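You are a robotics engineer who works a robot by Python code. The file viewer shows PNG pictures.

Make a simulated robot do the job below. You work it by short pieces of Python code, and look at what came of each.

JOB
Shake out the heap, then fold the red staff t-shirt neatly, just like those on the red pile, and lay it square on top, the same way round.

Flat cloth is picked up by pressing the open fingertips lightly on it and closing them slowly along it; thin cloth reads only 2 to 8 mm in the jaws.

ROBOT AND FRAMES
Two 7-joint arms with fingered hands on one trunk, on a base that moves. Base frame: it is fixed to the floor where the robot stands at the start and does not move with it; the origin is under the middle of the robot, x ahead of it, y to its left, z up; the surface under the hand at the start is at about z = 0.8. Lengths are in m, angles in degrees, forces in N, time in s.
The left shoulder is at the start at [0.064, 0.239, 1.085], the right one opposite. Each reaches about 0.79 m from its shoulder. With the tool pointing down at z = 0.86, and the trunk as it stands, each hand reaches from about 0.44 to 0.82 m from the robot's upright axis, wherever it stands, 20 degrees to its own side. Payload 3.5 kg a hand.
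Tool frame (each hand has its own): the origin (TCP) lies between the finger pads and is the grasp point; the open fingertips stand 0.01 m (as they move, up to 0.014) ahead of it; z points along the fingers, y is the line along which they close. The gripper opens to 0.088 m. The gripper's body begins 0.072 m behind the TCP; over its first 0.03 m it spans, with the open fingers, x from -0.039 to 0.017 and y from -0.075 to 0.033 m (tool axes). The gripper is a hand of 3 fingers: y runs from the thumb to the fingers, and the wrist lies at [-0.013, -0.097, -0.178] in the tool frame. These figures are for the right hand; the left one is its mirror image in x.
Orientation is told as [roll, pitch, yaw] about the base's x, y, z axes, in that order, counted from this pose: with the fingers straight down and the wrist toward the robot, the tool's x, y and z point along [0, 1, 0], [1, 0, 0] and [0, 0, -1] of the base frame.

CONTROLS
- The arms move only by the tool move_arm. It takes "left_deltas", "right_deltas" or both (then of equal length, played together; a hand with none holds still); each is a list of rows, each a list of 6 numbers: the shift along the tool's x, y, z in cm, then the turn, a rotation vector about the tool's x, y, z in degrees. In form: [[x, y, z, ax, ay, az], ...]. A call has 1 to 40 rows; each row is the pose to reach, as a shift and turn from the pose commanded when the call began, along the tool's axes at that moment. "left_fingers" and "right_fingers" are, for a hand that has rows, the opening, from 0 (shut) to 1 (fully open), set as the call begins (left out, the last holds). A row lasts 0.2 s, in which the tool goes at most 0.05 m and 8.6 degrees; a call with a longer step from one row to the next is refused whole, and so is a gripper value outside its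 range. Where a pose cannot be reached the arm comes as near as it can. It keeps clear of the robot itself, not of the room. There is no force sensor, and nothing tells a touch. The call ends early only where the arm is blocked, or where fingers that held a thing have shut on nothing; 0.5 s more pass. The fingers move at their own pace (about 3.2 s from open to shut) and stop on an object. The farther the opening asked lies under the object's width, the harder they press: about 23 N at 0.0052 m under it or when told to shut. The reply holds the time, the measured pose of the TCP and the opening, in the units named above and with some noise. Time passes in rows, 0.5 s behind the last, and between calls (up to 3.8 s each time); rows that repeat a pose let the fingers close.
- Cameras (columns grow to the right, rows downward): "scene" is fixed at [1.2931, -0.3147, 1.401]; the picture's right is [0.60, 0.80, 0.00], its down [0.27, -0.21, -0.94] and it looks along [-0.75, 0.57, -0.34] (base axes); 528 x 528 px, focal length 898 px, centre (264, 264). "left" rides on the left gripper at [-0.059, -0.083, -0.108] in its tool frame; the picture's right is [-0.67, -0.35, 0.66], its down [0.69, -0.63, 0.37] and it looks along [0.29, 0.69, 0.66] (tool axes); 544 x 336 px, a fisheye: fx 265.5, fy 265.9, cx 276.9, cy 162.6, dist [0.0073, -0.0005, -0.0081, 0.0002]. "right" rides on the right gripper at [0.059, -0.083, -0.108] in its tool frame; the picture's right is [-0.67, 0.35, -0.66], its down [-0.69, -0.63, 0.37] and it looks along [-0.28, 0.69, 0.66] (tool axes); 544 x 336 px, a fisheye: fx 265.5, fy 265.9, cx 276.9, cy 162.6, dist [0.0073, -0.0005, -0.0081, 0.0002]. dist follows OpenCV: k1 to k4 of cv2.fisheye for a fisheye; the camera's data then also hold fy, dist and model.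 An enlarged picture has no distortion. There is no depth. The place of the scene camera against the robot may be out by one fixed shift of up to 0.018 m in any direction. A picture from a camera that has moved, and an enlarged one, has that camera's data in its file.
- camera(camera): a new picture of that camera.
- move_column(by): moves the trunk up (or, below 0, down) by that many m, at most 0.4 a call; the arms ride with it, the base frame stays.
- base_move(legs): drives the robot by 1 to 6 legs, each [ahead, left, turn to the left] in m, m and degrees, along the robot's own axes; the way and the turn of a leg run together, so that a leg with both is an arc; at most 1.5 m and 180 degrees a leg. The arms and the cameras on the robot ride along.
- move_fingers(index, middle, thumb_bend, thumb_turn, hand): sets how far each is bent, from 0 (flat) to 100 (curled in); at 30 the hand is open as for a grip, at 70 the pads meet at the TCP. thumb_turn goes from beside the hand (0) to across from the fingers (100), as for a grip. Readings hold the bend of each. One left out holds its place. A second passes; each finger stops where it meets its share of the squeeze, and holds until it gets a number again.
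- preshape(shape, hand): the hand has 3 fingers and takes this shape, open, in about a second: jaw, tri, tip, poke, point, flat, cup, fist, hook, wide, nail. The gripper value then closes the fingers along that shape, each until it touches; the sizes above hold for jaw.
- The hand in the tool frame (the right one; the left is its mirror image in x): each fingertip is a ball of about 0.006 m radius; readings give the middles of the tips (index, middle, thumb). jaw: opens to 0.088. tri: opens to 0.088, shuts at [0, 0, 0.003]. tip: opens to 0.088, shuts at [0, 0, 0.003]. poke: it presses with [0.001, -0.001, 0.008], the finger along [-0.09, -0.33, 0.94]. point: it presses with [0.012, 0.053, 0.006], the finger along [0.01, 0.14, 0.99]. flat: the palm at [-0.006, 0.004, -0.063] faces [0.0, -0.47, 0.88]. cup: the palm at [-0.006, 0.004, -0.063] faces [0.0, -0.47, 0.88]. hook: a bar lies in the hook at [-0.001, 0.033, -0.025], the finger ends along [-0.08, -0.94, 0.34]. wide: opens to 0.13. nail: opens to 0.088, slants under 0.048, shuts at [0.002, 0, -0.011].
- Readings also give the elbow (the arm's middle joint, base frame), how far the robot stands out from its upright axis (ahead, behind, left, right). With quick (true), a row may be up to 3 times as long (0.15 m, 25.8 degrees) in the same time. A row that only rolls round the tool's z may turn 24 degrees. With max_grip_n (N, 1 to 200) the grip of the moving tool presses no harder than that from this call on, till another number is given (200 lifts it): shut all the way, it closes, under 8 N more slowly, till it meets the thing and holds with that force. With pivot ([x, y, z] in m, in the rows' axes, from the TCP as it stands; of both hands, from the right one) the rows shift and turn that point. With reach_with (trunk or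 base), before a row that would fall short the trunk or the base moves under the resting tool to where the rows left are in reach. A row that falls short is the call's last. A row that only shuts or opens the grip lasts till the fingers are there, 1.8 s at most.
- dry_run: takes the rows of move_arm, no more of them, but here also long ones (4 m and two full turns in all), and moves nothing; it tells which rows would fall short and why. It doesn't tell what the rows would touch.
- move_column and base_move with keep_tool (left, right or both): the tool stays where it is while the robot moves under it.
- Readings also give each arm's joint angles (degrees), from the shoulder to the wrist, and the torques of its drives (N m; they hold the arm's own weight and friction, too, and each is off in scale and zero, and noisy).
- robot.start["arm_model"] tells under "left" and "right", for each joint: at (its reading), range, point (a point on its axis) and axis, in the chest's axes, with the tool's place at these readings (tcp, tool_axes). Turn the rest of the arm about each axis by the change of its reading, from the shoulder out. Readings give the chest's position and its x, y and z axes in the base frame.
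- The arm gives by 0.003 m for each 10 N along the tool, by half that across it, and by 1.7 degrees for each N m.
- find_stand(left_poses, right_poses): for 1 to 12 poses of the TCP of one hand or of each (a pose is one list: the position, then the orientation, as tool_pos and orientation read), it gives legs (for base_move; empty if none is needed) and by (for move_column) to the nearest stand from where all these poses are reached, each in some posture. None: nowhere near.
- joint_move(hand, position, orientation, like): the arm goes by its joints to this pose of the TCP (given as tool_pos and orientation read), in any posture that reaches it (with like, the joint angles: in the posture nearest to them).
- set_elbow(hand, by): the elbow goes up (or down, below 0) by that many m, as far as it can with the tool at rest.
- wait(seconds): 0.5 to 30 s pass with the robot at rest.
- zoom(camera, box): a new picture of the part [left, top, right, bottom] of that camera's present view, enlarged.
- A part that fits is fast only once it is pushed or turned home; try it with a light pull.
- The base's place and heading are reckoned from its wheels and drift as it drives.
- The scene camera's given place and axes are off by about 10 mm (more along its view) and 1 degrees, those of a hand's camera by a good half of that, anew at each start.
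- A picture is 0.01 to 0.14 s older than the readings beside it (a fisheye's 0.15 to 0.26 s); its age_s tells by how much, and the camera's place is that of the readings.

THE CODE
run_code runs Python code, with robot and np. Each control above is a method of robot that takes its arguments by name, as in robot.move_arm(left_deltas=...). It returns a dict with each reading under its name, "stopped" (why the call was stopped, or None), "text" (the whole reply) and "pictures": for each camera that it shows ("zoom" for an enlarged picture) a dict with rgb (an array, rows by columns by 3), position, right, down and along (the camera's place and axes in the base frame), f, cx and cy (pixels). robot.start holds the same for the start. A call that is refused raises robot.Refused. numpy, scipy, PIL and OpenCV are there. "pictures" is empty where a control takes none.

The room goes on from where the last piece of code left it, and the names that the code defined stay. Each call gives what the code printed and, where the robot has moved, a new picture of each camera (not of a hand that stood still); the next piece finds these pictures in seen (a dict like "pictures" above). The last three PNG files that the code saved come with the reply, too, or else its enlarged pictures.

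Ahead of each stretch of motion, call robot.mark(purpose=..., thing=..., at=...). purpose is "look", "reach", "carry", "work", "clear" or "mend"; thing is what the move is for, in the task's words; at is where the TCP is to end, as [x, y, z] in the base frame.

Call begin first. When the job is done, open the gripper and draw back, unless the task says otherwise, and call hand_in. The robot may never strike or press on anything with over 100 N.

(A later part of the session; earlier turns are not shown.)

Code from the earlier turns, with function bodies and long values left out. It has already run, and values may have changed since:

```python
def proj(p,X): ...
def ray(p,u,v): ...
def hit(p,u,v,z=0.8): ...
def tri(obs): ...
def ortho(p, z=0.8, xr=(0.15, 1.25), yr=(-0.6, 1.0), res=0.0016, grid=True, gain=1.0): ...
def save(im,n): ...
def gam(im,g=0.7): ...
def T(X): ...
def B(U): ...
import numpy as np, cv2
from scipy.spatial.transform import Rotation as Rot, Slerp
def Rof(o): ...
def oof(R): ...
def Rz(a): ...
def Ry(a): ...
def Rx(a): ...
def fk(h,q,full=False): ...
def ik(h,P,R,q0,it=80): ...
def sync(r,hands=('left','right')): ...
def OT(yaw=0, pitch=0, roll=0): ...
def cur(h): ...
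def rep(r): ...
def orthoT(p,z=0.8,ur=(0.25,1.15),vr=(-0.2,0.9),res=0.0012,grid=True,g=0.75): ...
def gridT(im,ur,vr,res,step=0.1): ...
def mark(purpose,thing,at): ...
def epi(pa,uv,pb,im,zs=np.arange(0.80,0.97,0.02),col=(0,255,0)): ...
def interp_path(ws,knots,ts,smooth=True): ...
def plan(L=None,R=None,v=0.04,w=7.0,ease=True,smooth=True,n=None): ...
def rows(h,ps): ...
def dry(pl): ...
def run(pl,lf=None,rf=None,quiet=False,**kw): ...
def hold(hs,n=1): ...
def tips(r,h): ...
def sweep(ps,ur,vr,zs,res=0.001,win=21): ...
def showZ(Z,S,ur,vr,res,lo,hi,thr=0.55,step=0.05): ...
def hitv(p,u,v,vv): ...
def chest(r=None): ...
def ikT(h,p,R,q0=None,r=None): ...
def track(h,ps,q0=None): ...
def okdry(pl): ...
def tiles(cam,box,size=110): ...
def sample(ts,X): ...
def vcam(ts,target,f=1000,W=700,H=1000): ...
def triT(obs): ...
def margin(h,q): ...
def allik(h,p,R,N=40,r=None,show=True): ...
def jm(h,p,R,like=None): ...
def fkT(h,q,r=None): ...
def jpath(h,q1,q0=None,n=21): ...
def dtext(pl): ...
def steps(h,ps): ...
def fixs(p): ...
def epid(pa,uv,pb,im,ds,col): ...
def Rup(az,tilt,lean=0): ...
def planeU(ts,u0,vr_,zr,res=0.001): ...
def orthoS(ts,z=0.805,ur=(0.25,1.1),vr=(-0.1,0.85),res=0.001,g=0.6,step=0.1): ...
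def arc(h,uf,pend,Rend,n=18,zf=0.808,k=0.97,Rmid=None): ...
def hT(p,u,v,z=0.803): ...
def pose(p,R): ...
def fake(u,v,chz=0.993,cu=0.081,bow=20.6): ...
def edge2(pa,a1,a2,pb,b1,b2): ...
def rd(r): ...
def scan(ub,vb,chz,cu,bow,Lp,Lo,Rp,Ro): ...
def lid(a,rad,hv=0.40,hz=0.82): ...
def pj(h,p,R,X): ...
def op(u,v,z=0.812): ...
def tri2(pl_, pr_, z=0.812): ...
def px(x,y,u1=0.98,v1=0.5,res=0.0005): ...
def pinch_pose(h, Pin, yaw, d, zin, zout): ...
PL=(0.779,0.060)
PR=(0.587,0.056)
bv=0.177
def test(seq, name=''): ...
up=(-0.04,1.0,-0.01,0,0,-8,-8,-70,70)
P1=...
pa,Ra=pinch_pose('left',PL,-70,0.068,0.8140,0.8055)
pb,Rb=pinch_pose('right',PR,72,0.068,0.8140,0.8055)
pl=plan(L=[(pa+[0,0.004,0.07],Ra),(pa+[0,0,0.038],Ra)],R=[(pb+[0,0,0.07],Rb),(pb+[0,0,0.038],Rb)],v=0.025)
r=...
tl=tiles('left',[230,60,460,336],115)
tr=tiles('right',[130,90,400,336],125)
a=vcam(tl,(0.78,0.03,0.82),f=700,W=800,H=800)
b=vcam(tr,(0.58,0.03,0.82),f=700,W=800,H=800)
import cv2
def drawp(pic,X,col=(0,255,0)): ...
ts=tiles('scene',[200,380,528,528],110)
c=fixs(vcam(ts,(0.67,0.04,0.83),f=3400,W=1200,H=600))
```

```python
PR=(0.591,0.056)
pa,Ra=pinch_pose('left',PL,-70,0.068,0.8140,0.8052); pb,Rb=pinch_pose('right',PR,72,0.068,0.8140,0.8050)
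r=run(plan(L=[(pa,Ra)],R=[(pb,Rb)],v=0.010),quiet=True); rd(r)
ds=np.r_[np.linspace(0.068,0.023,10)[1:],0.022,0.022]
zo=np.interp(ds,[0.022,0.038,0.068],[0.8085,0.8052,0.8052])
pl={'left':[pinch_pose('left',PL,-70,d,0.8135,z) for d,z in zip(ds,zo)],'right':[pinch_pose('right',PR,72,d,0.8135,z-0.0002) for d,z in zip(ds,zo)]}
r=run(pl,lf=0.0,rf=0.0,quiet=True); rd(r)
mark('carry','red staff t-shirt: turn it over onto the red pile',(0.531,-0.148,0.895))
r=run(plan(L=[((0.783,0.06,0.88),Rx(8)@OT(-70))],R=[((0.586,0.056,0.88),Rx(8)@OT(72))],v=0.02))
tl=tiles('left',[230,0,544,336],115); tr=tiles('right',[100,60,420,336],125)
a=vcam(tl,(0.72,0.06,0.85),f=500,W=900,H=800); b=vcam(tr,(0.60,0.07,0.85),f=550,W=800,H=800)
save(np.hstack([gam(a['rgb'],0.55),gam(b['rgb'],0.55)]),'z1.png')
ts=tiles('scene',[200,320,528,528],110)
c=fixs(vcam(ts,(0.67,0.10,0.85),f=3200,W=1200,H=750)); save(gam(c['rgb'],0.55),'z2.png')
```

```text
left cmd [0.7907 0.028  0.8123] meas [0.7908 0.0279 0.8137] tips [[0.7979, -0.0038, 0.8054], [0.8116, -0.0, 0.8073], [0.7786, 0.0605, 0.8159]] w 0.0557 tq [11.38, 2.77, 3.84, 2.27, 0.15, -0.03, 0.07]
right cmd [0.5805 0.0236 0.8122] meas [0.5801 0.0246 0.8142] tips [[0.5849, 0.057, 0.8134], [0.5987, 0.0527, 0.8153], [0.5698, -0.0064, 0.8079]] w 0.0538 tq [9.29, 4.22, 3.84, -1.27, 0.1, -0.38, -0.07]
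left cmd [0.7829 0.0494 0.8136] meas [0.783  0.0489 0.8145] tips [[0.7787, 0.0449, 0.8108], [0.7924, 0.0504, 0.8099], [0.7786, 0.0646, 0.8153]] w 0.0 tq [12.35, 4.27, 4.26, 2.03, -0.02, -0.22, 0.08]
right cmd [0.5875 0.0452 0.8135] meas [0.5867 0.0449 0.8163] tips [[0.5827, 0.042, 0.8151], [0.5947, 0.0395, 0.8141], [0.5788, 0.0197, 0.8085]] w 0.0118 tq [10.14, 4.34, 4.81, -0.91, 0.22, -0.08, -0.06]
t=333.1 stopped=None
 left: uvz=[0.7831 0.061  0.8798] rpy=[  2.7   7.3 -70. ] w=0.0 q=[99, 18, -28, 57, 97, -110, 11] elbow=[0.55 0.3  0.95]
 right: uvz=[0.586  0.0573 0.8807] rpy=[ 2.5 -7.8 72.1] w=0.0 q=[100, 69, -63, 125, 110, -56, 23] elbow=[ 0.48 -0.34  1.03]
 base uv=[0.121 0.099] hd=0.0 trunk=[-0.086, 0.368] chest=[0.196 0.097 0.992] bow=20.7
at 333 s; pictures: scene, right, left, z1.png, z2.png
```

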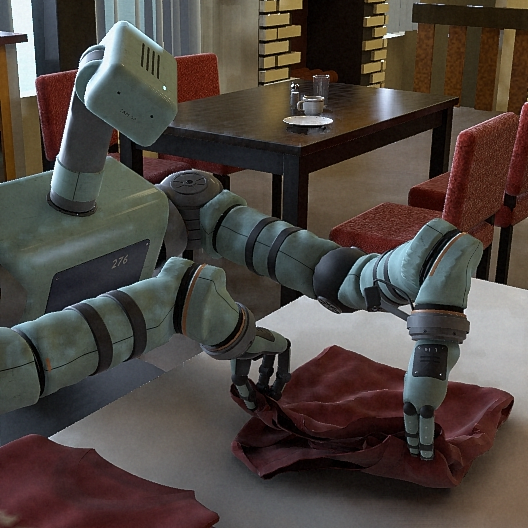

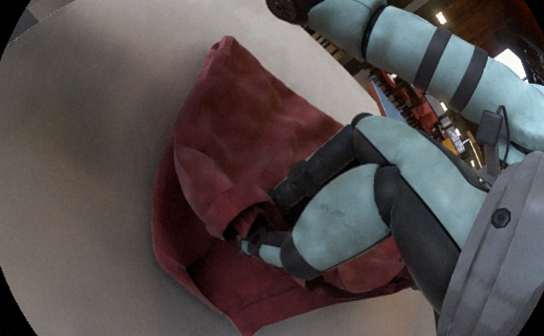

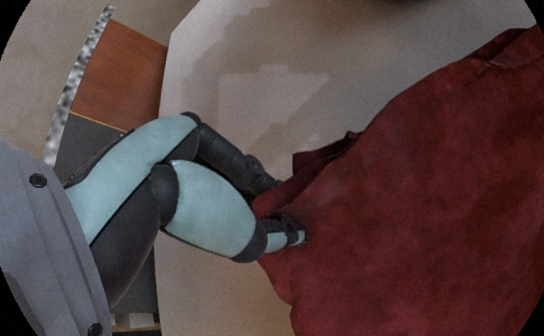

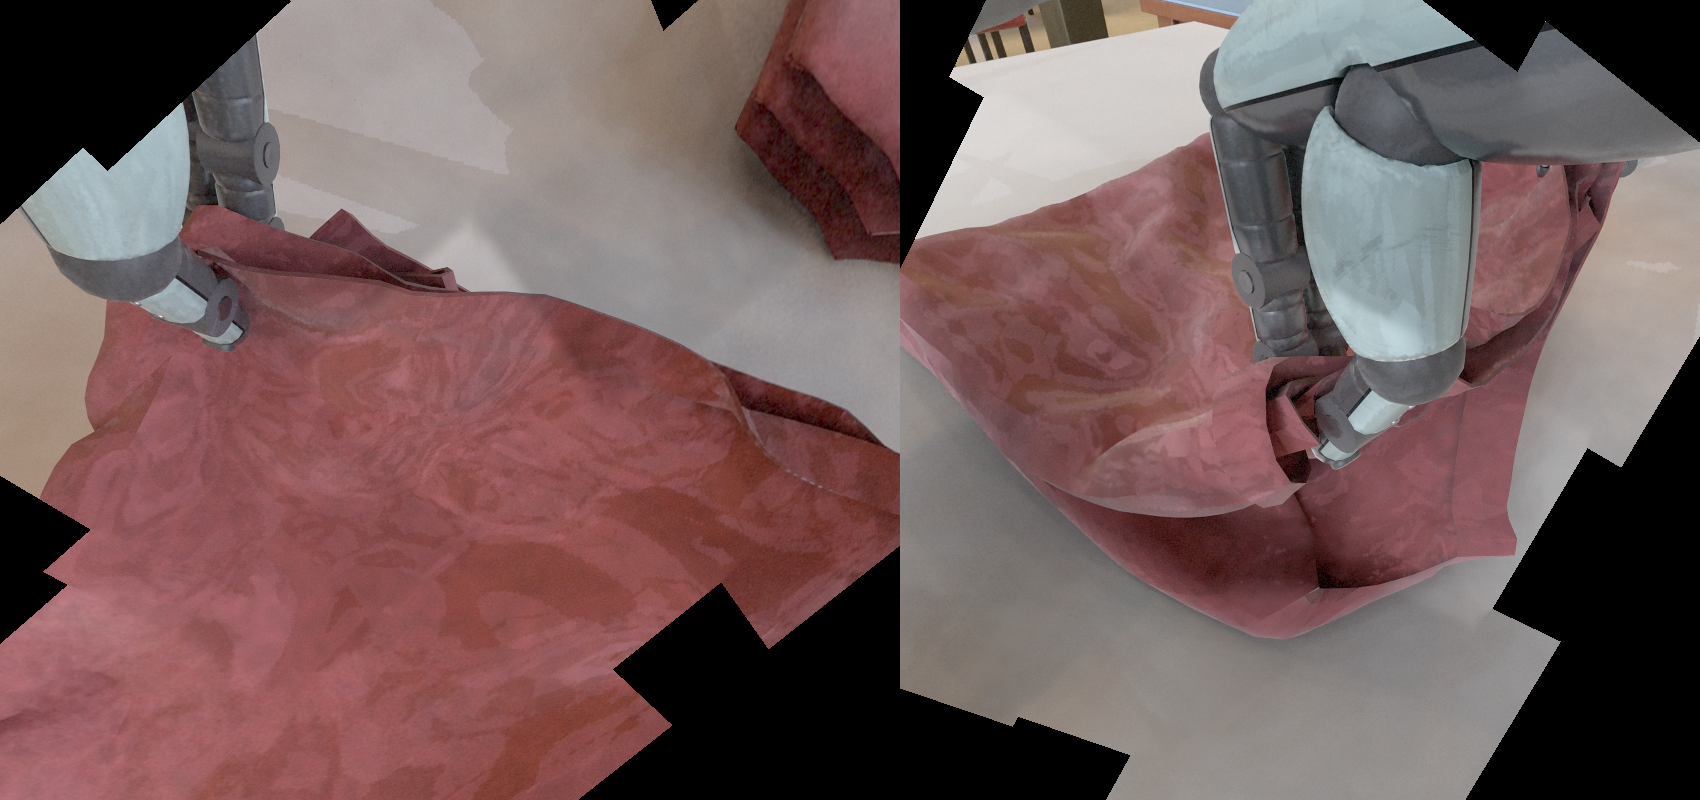

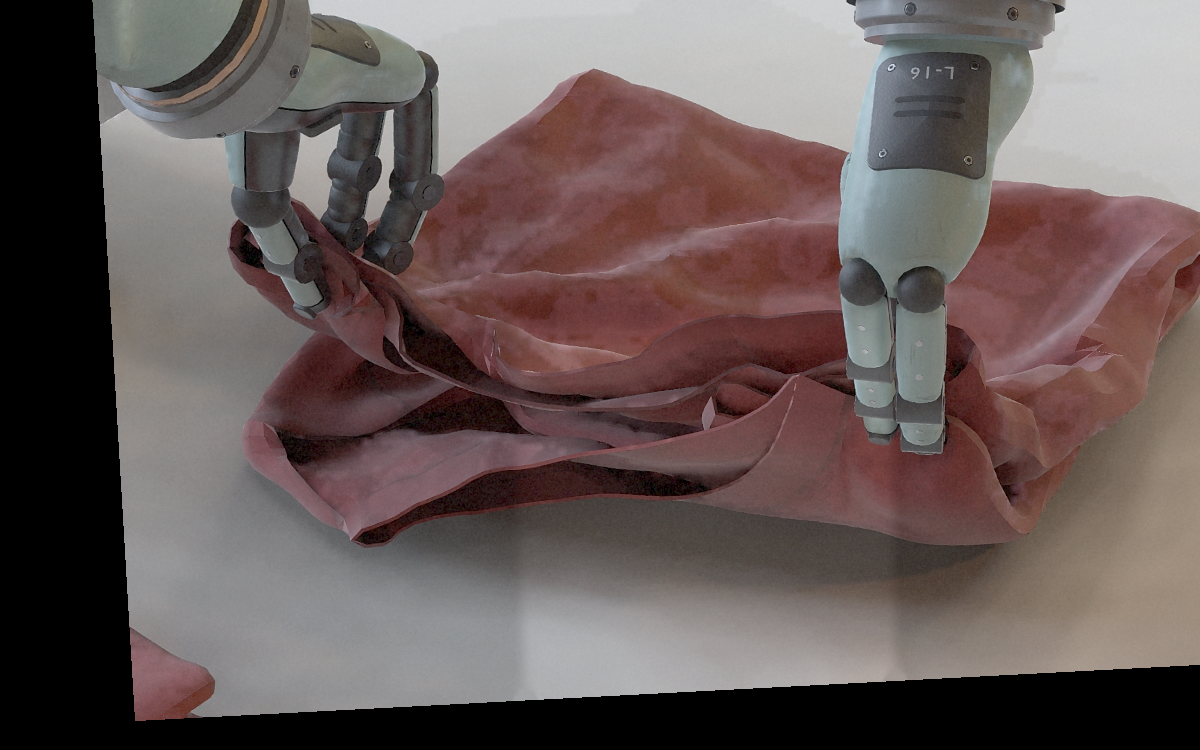

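```python
mark('mend','red staff t-shirt: take the near corner again with the shoulder',(0.592,0.03,0.85))
r=run(plan(L=[((0.783,0.047,0.824),Rx(8)@OT(-70))],R=[((0.586,0.042,0.828),Rx(12)@OT(72))],v=0.02),quiet=True)
r=run(hold(('right',),8),rf=0.68,quiet=True)
r=run(plan(R=[((0.588,0.022,0.862),Rx(7)@OT(74))],v=0.015)); rd(r)
tr=tiles('right',[130,90,400,336],125)
b=vcam(tr,(0.59,0.03,0.82),f=800,W=900,H=800)
ts=tiles('scene',[200,380,528,528],110)
c=fixs(vcam(ts,(0.64,0.04,0.83),f=4000,W=1200,H=700))
save(gam(b['rgb'],0.55),'z1.png'); save(gam(c['rgb'],0.55),'z2.png')
save(orthoS(tr,0.808,(0.50,0.70),(-0.06,0.12),0.00022,0.6,0.01),'z3.png')
```

```text
t=338.5 stopped=None
 left: uvz=[0.783  0.0472 0.8239] rpy=[  2.7   7.3 -70. ] w=0.0 q=[94, 15, -29, 56, 90, -102, 7] elbow=[0.55 0.29 0.92]
 right: uvz=[0.5878 0.0228 0.8622] rpy=[ 2.  -6.9 73.9] w=0.0594 q=[95, 74, -63, 125, 115, -55, 13] elbow=[ 0.46 -0.36  1.02]
 base uv=[0.121 0.099] hd=0.0 trunk=[-0.086, 0.368] chest=[0.195 0.097 0.992] bow=20.7
left cmd [0.783 0.047 0.824] meas [0.783  0.0472 0.8239] tips [[0.7791, 0.0441, 0.8206], [0.7926, 0.0467, 0.8185], [0.7793, 0.0599, 0.8226]] w 0.0 tq [12.86, 3.24, 5.12, 2.36, 0.09, 0.06, 0.1]
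right cmd [0.588 0.022 0.862] meas [0.5878 0.0228 0.8622] tips [[0.593, 0.0592, 0.864], [0.6062, 0.054, 0.8626], [0.5783, -0.0121, 0.8552]] w 0.0594 tq [11.51, 4.41, 6.06, -1.68, 0.23, 0.14, -0.05]
at 339 s; pictures: scene, right, left, z1.png, z2.png, z3.png
```

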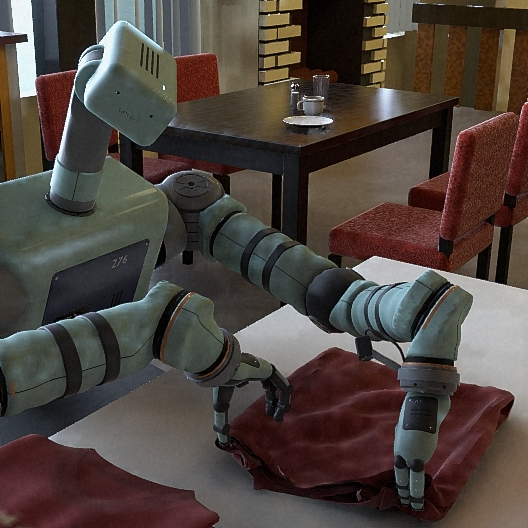

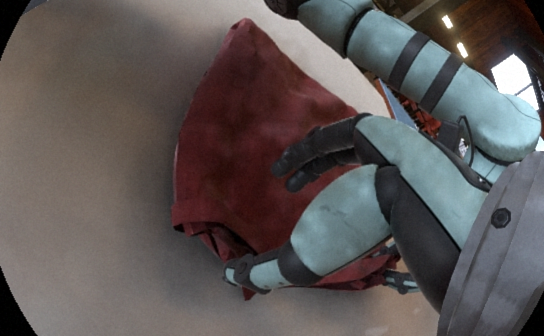

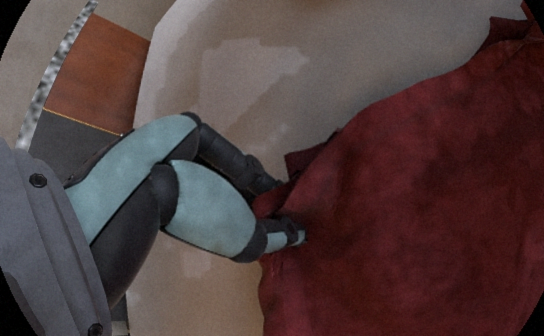

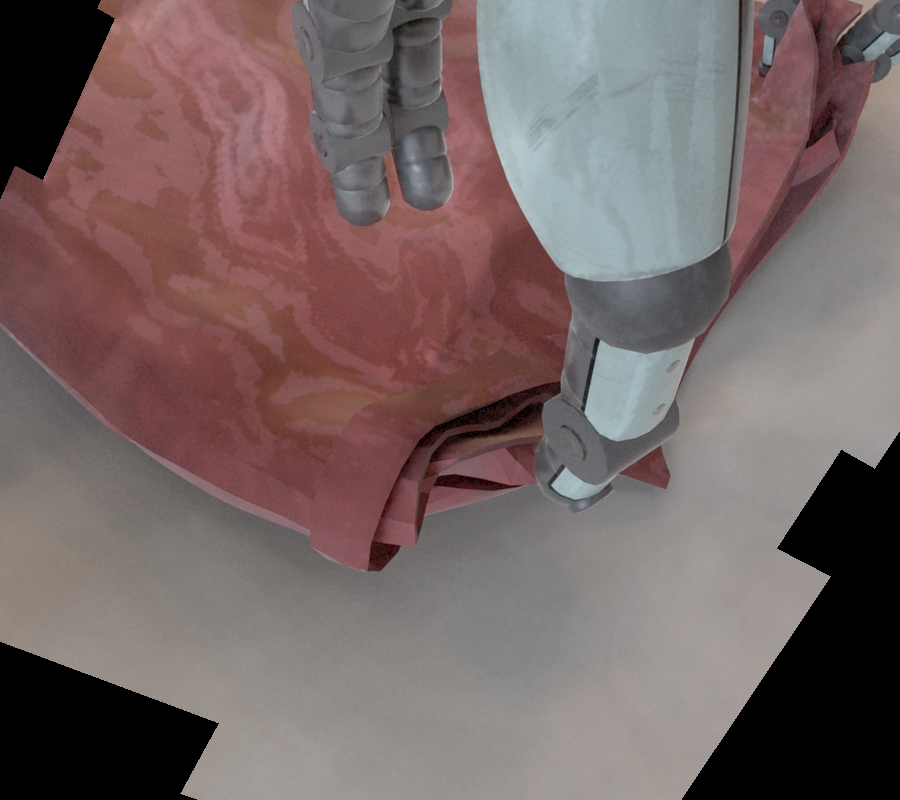

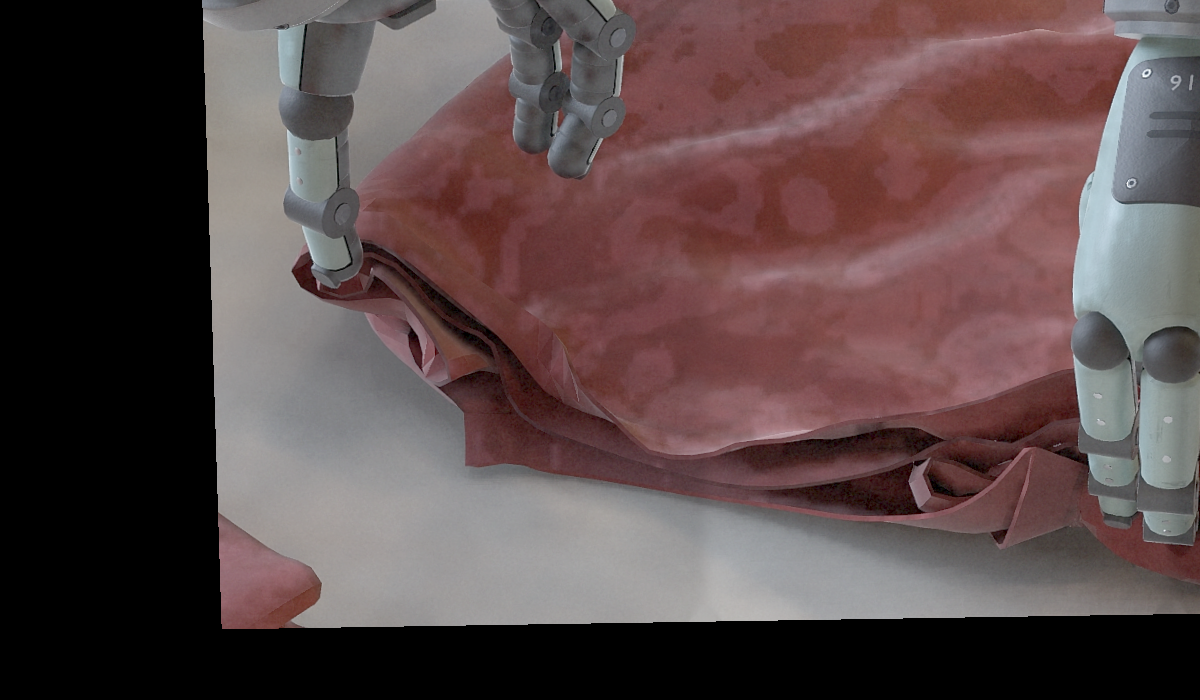

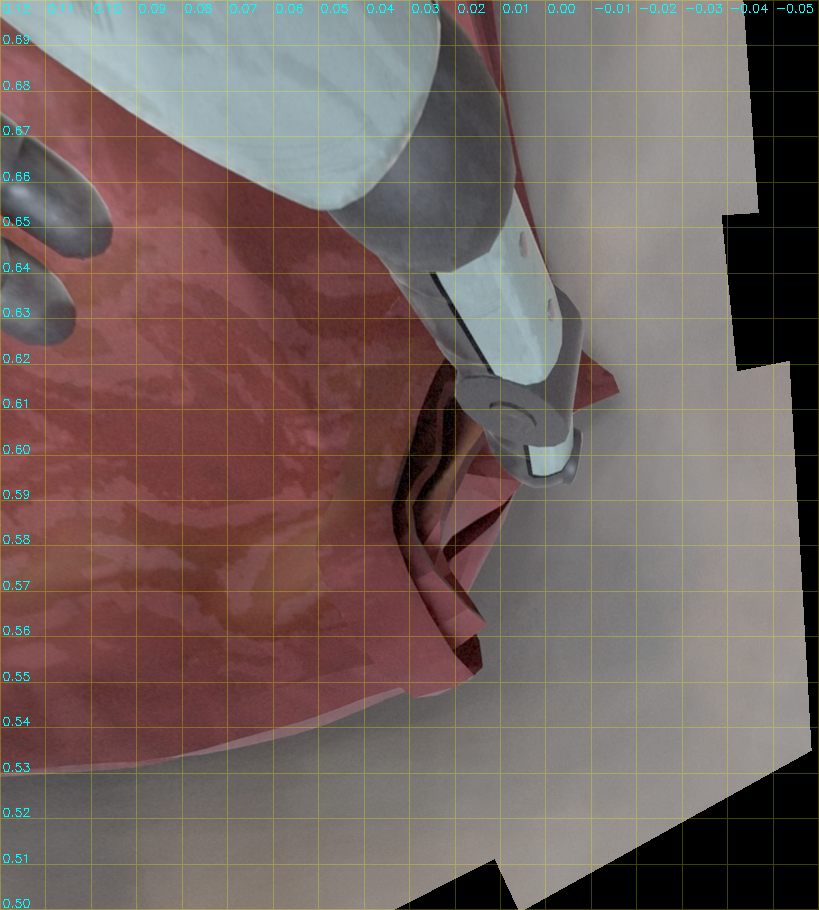

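```python
r=robot.move_fingers(index=60,middle=60,thumb_bend=30,hand='right'); 
print(r['right_bend'],r['right_fingertips'])
def pose_f(Pf,yaw,al,ft):
    # fingers' middle at Pf, hand tilted by al so that the thumb is lower
    R=OT(yaw); out=-R[:,1]; ax=np.cross(out,[0,0,-1.]); ax/=np.linalg.norm(ax)
    Rt=Rot.from_rotvec(ax*np.radians(al)).as_matrix()@R
    return np.array(Pf)-Rt@ft,Rt
Pf=np.array([0.600,0.061,0.8140])
p1,R1=pose_f(Pf,72,9,np.array([-0.002,0.0175,0.003]))
r=run(plan(R=[(p1+[0,0,0.035],R1)],n=4),quiet=True); rd(r); print(r['right_bend'],r['right_fingertips'])
```

```text
[60.0, 60.0, 35.0, 99.0] [[0.0048, 0.0175, 0.0029], [-0.0091, 0.017, 0.0027], [-0.0019, -0.05, 0.0006]]
left cmd [0.783 0.047 0.824] meas [0.783  0.0472 0.8241] tips [[0.7791, 0.0441, 0.8208], [0.7926, 0.0467, 0.8187], [0.7793, 0.0599, 0.8228]] w 0.0 tq [12.53, 3.72, 5.26, 2.37, 0.11, 0.08, 0.09]
right cmd [0.5926 0.0447 0.8492] meas [0.5922 0.0456 0.8494] tips [[0.5931, 0.0639, 0.8492], [0.6062, 0.0591, 0.8494], [0.5788, -0.0019, 0.8411]] w 0.0524 tq [11.9, 4.96, 6.31, -0.96, 0.17, 0.15, 0.03]
[60.0, 60.0, 35.0, 99.0] [[0.0048, 0.0175, 0.0029], [-0.0091, 0.017, 0.0027], [-0.0019, -0.05, 0.0006]]
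at 341 s; pictures: scene, right
```

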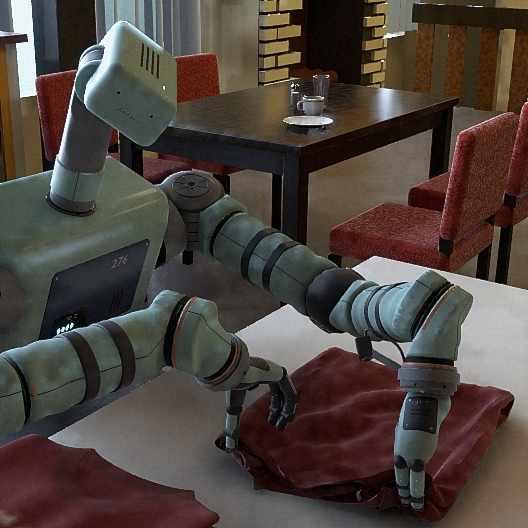

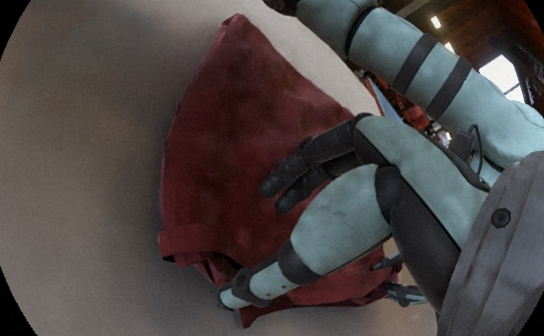

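```python
ft=np.array([-0.002,0.0175,0.003])
p1,R1=pose_f(Pf,72,10,ft)
r=run(plan(R=[(p1,R1)],v=0.010),quiet=True); rd(r)
r=robot.move_fingers(thumb_bend=51,hand='right'); rd(r); print(r['right_bend'])
p2,R2=pose_f(Pf,72,14,ft)
r=run(plan(R=[(p2,R2)],n=2),quiet=True); rd(r)
r=robot.move_fingers(thumb_bend=76,hand='right'); rd(r); print(r['right_bend'])
tr=tiles('right',[130,90,400,336],125)
b=vcam(tr,(0.59,0.04,0.82),f=700,W=900,H=800)
ts=tiles('scene',[200,380,528,528],110)
c=fixs(vcam(ts,(0.64,0.04,0.83),f=4000,W=1200,H=700))
save(gam(b['rgb'],0.55),'z1.png'); save(gam(c['rgb'],0.55),'z2.png')
```

```text
left cmd [0.783 0.047 0.824] meas [0.7826 0.0473 0.8242] tips [[0.7787, 0.0441, 0.8209], [0.7922, 0.0468, 0.8188], [0.7789, 0.0599, 0.8229]] w 0.0 tq [12.94, 2.88, 5.27, 2.14, 0.12, 0.13, 0.09]
right cmd [0.5926 0.0447 0.8139] meas [0.5925 0.0457 0.8152] tips [[0.5933, 0.0641, 0.8153], [0.6064, 0.0593, 0.8155], [0.5801, -0.0027, 0.8056]] w 0.0532 tq [9.95, 4.84, 4.59, -0.72, -0.04, -0.1, -0.03]
left cmd [0.783 0.047 0.824] meas [0.7826 0.0472 0.824 ] tips [[0.7787, 0.0441, 0.8207], [0.7922, 0.0467, 0.8186], [0.7789, 0.0598, 0.8227]] w 0.0 tq [12.99, 3.41, 5.18, 2.44, 0.12, 0.08, 0.09]
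right cmd [0.5926 0.0447 0.8139] meas [0.5924 0.0446 0.8166] tips [[0.5933, 0.0629, 0.8167], [0.6063, 0.0581, 0.8168], [0.5825, 0.011, 0.8066]] w 0.0392 tq [8.48, 3.9, 3.88, -0.51, 0.16, -0.07, -0.06]
[60.0, 60.0, 36.0, 100.0]
left cmd [0.783 0.047 0.824] meas [0.7822 0.0471 0.8243] tips [[0.7782, 0.044, 0.821], [0.7917, 0.0466, 0.8189], [0.7784, 0.0598, 0.823]] w 0.0 tq [13.24, 3.01, 5.42, 2.22, 0.15, 0.13, 0.07]
right cmd [0.5926 0.0448 0.8127] meas [0.5913 0.0443 0.8189] tips [[0.5922, 0.0626, 0.8199], [0.6052, 0.0579, 0.8201], [0.5818, 0.0112, 0.8069]] w 0.0398 tq [5.47, 3.61, 0.86, -0.45, 0.04, -0.69, -0.05]
left cmd [0.783 0.047 0.824] meas [0.7822 0.047  0.8243] tips [[0.7783, 0.0439, 0.821], [0.7918, 0.0465, 0.8189], [0.7785, 0.0597, 0.823]] w 0.0 tq [12.97, 3.64, 5.19, 2.62, 0.16, 0.1, 0.12]
right cmd [0.5926 0.0448 0.8127] meas [0.5913 0.0437 0.8182] tips [[0.5922, 0.062, 0.8192], [0.6052, 0.0572, 0.8194], [0.5816, 0.0107, 0.8073]] w 0.0392 tq [6.34, 2.89, 1.93, -0.39, 0.02, -0.17, -0.07]
[60.0, 60.0, 44.0, 100.0]
at 345 s; pictures: scene, right, z1.png, z2.png
```

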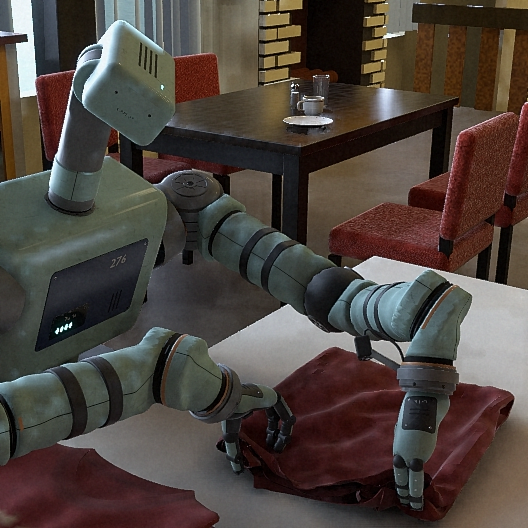

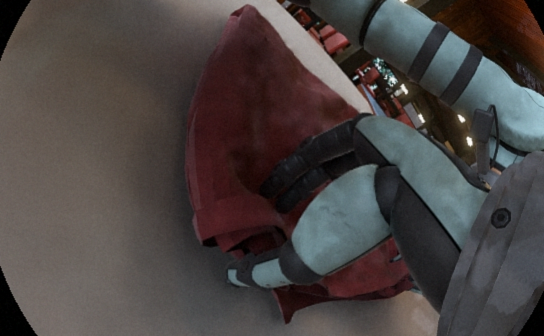

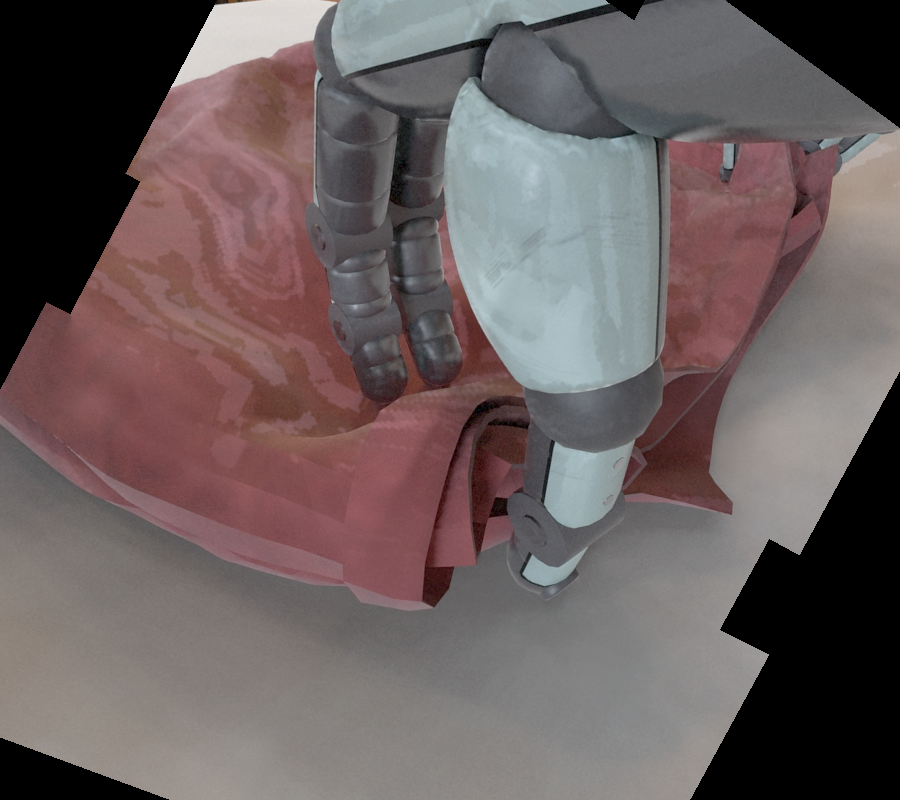

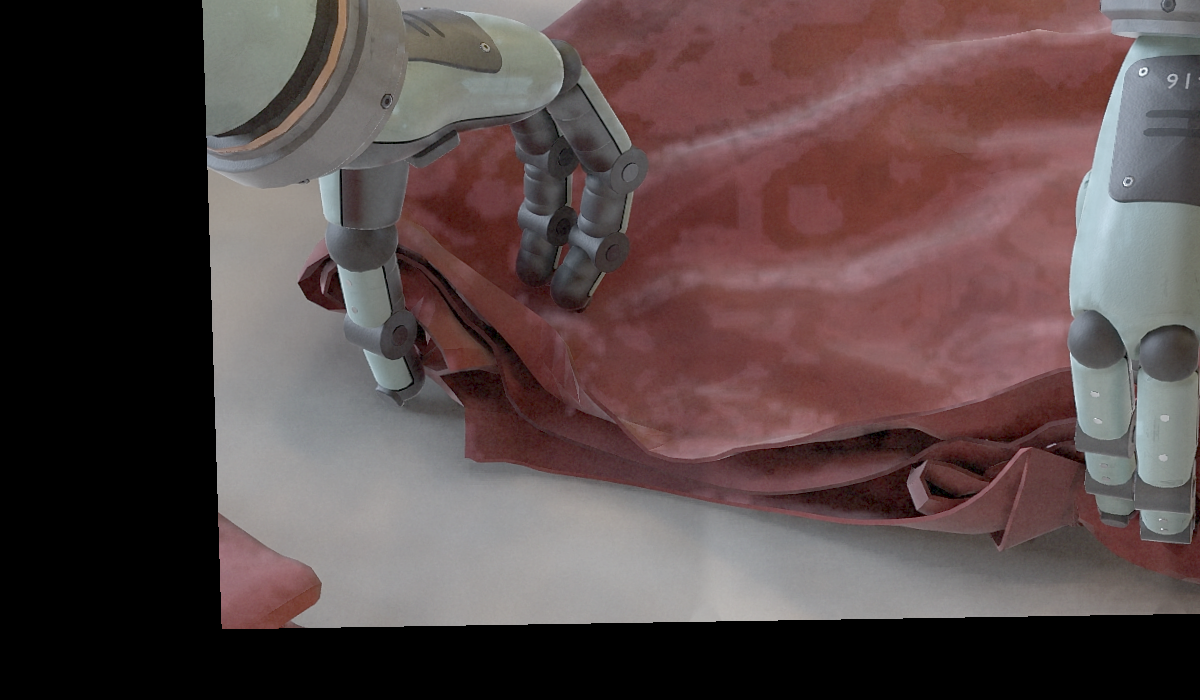

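```python
sched=[(10,0.8150),(8,0.8155),(8,0.8155),(8,0.8155),(8.3,0.8154),(8.6,0.8152),(9,0.815),(9.4,0.815),(9.8,0.8148),(10.3,0.8146),(11,0.8145),(11.5,0.8145)]
pl={'right':[pose_f([Pf[0],Pf[1],z],72,al,ft) for al,z in sched]}
r=run({'right':pl['right'][:4]},quiet=True); rd(r); print(r['right_bend'],r['t'])
```

```text
left cmd [0.783 0.047 0.824] meas [0.7831 0.0477 0.8248] tips [[0.7791, 0.0445, 0.8215], [0.7927, 0.0472, 0.8194], [0.7794, 0.0603, 0.8235]] w 0.0 tq [12.63, 3.3, 5.34, 2.31, 0.14, 0.19, 0.07]
right cmd [0.5926 0.0447 0.816 ] meas [0.5924 0.0451 0.8168] tips [[0.5933, 0.0635, 0.8163], [0.6063, 0.0586, 0.8165], [0.5817, 0.0186, 0.8103]] w 0.0308 tq [11.44, 5.12, 6.18, -0.52, 0.09, 0.21, 0.01]
[61.0, 60.0, 52.0, 100.0] 345.9
at 346 s; pictures: scene, right
```

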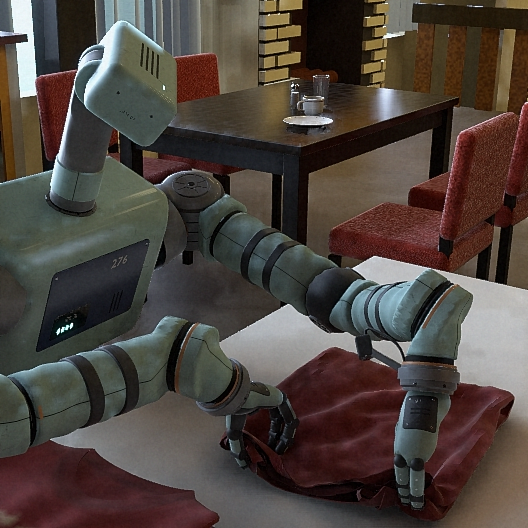

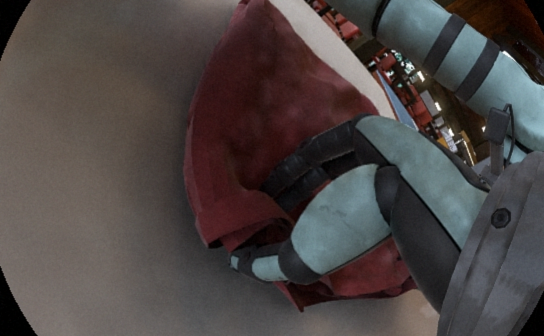

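```python
tr=tiles('right',[130,90,400,336],125)
b=vcam(tr,(0.59,0.04,0.82),f=700,W=900,H=800)
ts=tiles('scene',[200,380,528,528],110)
c=fixs(vcam(ts,(0.64,0.04,0.83),f=4000,W=1200,H=700))
save(gam(b['rgb'],0.55),'z1.png'); save(gam(c['rgb'],0.55),'z2.png')
r=robot.camera(camera='right'); print({k:r[k] for k in r if k.startswith('right_') or k=='t'})
```

```text
{}
at 346 s; pictures: z1.png, z2.png
```

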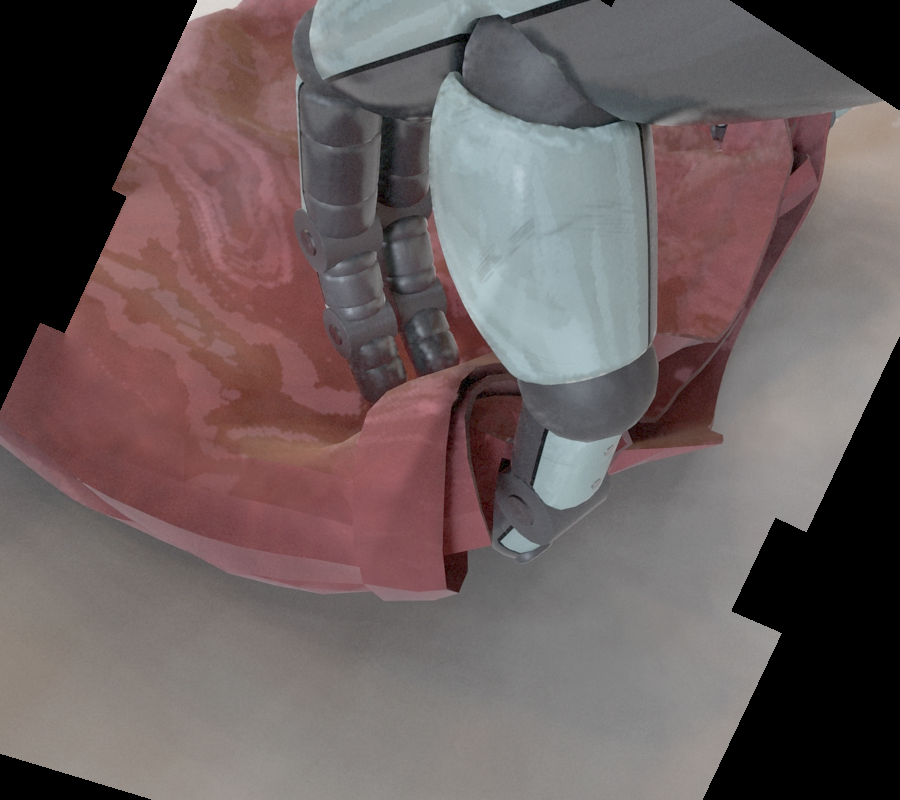

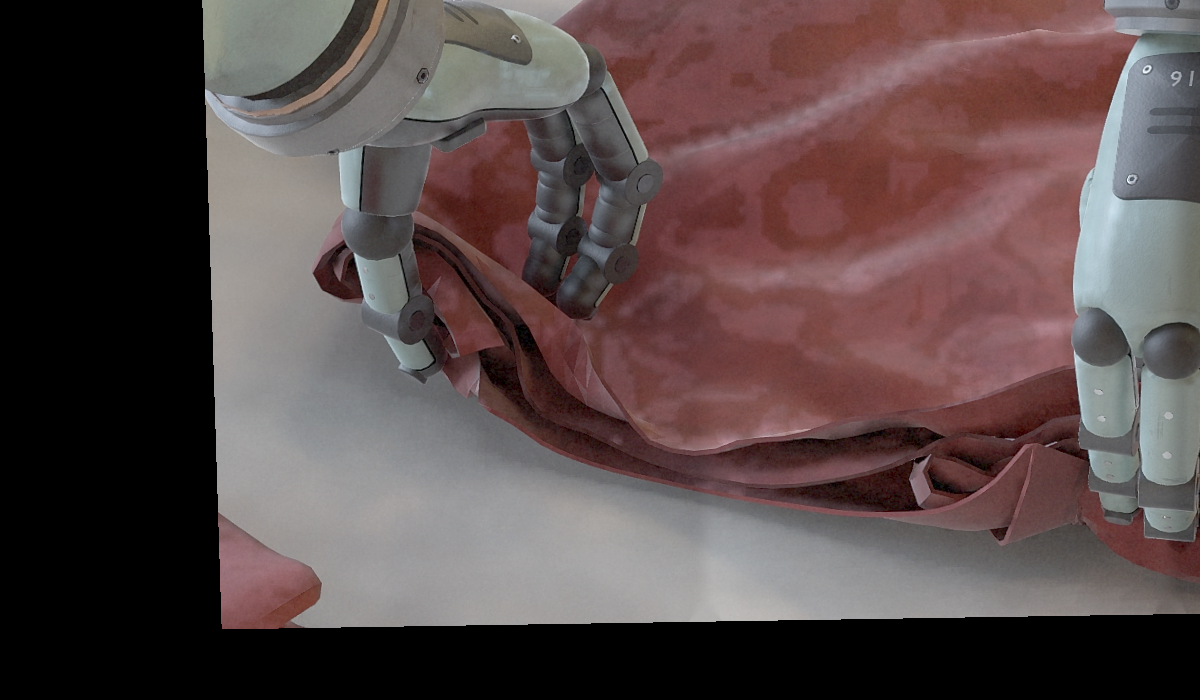

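```python
r=run({'right':[pose_f([Pf[0],Pf[1],0.8148],72,8.5,ft)]*2},quiet=True); rd(r); print(r['right_bend'],r['t'])
r=robot.move_fingers(thumb_bend=76,hand='right'); rd(r); print(r['right_bend'],r['t'])
tr=tiles('right',[130,90,400,336],125)
b=vcam(tr,(0.59,0.04,0.82),f=700,W=900,H=800)
ts=tiles('scene',[200,380,528,528],110)
c=fixs(vcam(ts,(0.64,0.04,0.83),f=4000,W=1200,H=700))
save(gam(b['rgb'],0.55),'z1.png'); save(gam(c['rgb'],0.55),'z2.png')
```

```text
left cmd [0.783 0.047 0.824] meas [0.783  0.0475 0.8247] tips [[0.7791, 0.0443, 0.8214], [0.7926, 0.047, 0.8193], [0.7793, 0.0601, 0.8234]] w 0.0 tq [12.78, 3.21, 5.35, 2.29, 0.13, 0.12, 0.09]
right cmd [0.5926 0.0447 0.8152] meas [0.5931 0.0453 0.816 ] tips [[0.594, 0.0636, 0.8157], [0.607, 0.0588, 0.8159], [0.5824, 0.0189, 0.8091]] w 0.0311 tq [10.92, 5.22, 6.19, -0.75, 0.03, 0.17, -0.02]
[61.0, 60.0, 52.0, 100.0] 346.3
left cmd [0.783 0.047 0.824] meas [0.7831 0.0474 0.8245] tips [[0.7792, 0.0443, 0.8212], [0.7927, 0.0469, 0.8191], [0.7794, 0.0601, 0.8232]] w 0.0 tq [12.96, 3.42, 5.29, 2.59, 0.12, 0.13, 0.1]
right cmd [0.5926 0.0447 0.8152] meas [0.5931 0.0452 0.8159] tips [[0.594, 0.0635, 0.8156], [0.6075, 0.06, 0.8144], [0.5893, 0.0466, 0.8159]] w 0.0034 tq [10.95, 4.57, 5.92, -0.68, 0.15, 0.19, 0.0]
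[60.0, 59.0, 74.0, 100.0] 347.2
at 348 s; pictures: scene, right, z1.png, z2.png
```

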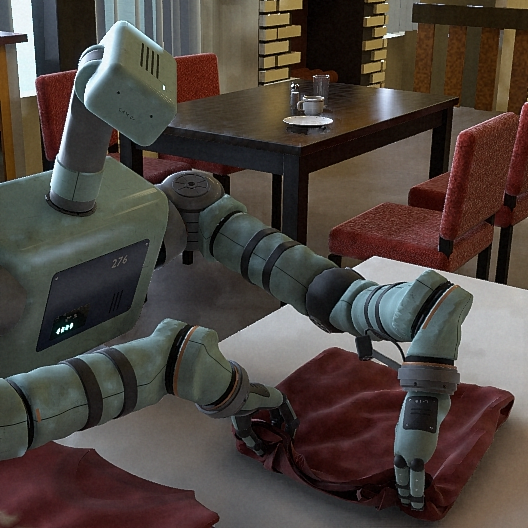

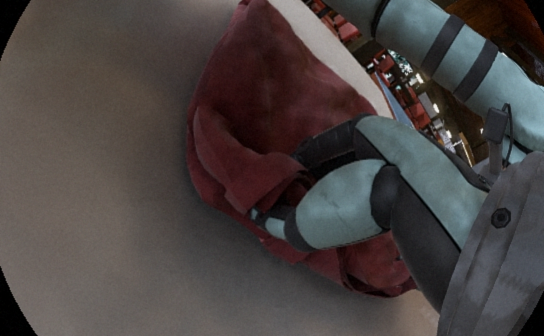

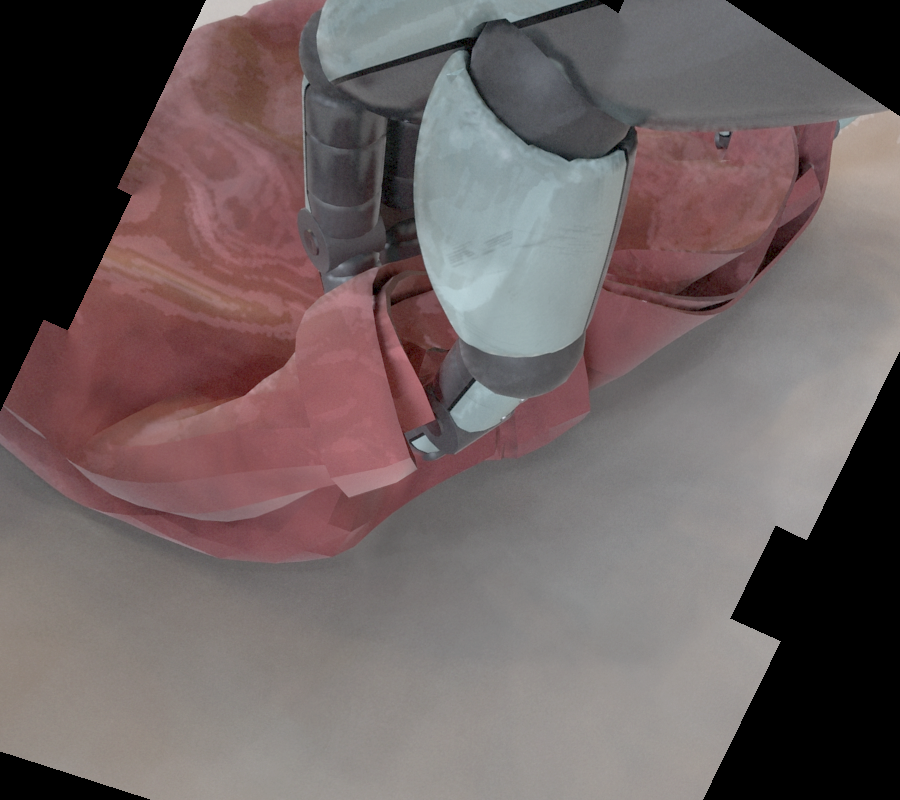

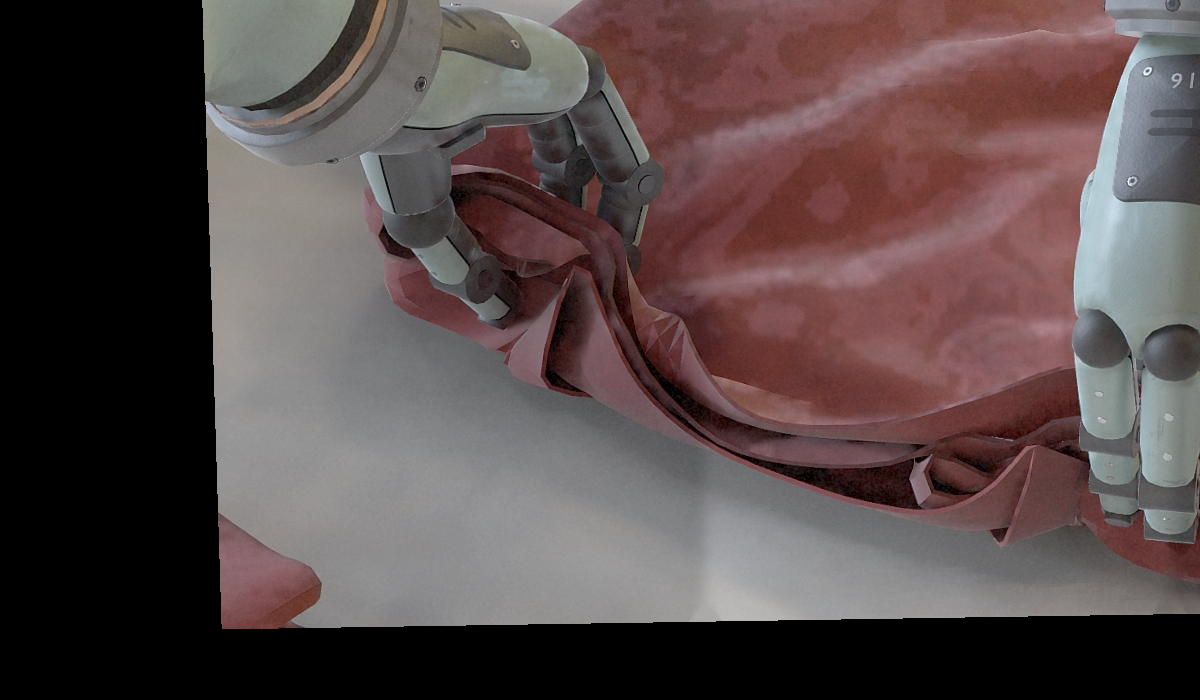

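```python
r=robot.move_fingers(index=72,middle=72,thumb_bend=76,hand='right'); rd(r); print(r['right_bend'],r['right_fingertips'])
mark('carry','red staff t-shirt: turn it over onto the red pile',(0.531,-0.148,0.895))
r=run(plan(L=[((0.783,0.062,0.895),Rx(5)@OT(-70))],R=[((0.592,0.054,0.893),Rx(5)@OT(72))],v=0.02)); rd(r); print(r['right_bend'],r['left_bend'],r['left_fingertips'])
tl=tiles('left',[230,0,544,336],115); tr=tiles('right',[100,60,420,336],125)
a=vcam(tl,(0.72,0.06,0.86),f=500,W=900,H=800); b=vcam(tr,(0.60,0.07,0.86),f=550,W=800,H=800)
save(np.hstack([gam(a['rgb'],0.55),gam(b['rgb'],0.55)]),'z1.png')
ts=tiles('scene',[200,320,528,528],110)
c=fixs(vcam(ts,(0.67,0.10,0.85),f=3200,W=1200,H=750)); save(gam(c['rgb'],0.55),'z2.png')
```

```text
left cmd [0.783 0.047 0.824] meas [0.7831 0.0477 0.8244] tips [[0.7791, 0.0445, 0.8211], [0.7927, 0.0472, 0.819], [0.7794, 0.0603, 0.8231]] w 0.0 tq [13.08, 3.26, 5.2, 2.29, 0.07, 0.09, 0.1]
right cmd [0.5926 0.0447 0.8152] meas [0.5932 0.0456 0.8161] tips [[0.592, 0.0573, 0.8132], [0.6037, 0.0505, 0.8145], [0.5877, 0.042, 0.814]] w 0.0008 tq [10.98, 4.46, 5.31, -0.73, 0.21, -0.11, -0.02]
[64.0, 68.0, 72.0, 100.0] [[0.0047, 0.0103, 0.0045], [-0.0085, 0.0076, 0.0028], [0.0041, -0.0053, 0.0013]]
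t=350.2 stopped=None
 left: uvz=[0.7835 0.0627 0.8953] rpy=[  1.4   4.7 -70. ] w=0.0 q=[99, 19, -26, 57, 99, -110, 11] elbow=[0.55 0.3  0.96]
 right: uvz=[0.592  0.0545 0.8934] rpy=[ 1.3 -4.8 71.9] w=0.0008 q=[103, 68, -64, 123, 114, -61, 24] elbow=[ 0.48 -0.33  1.04]
 base uv=[0.121 0.099] hd=0.0 trunk=[-0.086, 0.368] chest=[0.196 0.097 0.992] bow=20.7
left cmd [0.783 0.062 0.895] meas [0.7835 0.0627 0.8953] tips [[0.7796, 0.0594, 0.8922], [0.7931, 0.062, 0.8899], [0.7798, 0.0753, 0.8934]] w 0.0 tq [13.56, 3.35, 5.49, 2.37, 0.14, 0.29, 0.13]
right cmd [0.592 0.054 0.893] meas [0.592  0.0545 0.8934] tips [[0.591, 0.0658, 0.8899], [0.6029, 0.0587, 0.891], [0.5865, 0.0509, 0.8918]] w 0.0008 tq [12.11, 4.45, 6.31, -1.52, 0.13, 0.23, 0.02]
[65.0, 70.0, 72.0, 100.0] [71.0, 70.0, 66.0, 100.0] [[-0.0049, 0.002, 0.0028], [0.0086, 0.0044, 0.0053], [0.0007, -0.0129, 0.003]]
at 350 s; pictures: scene, right, left, z1.png, z2.png
```

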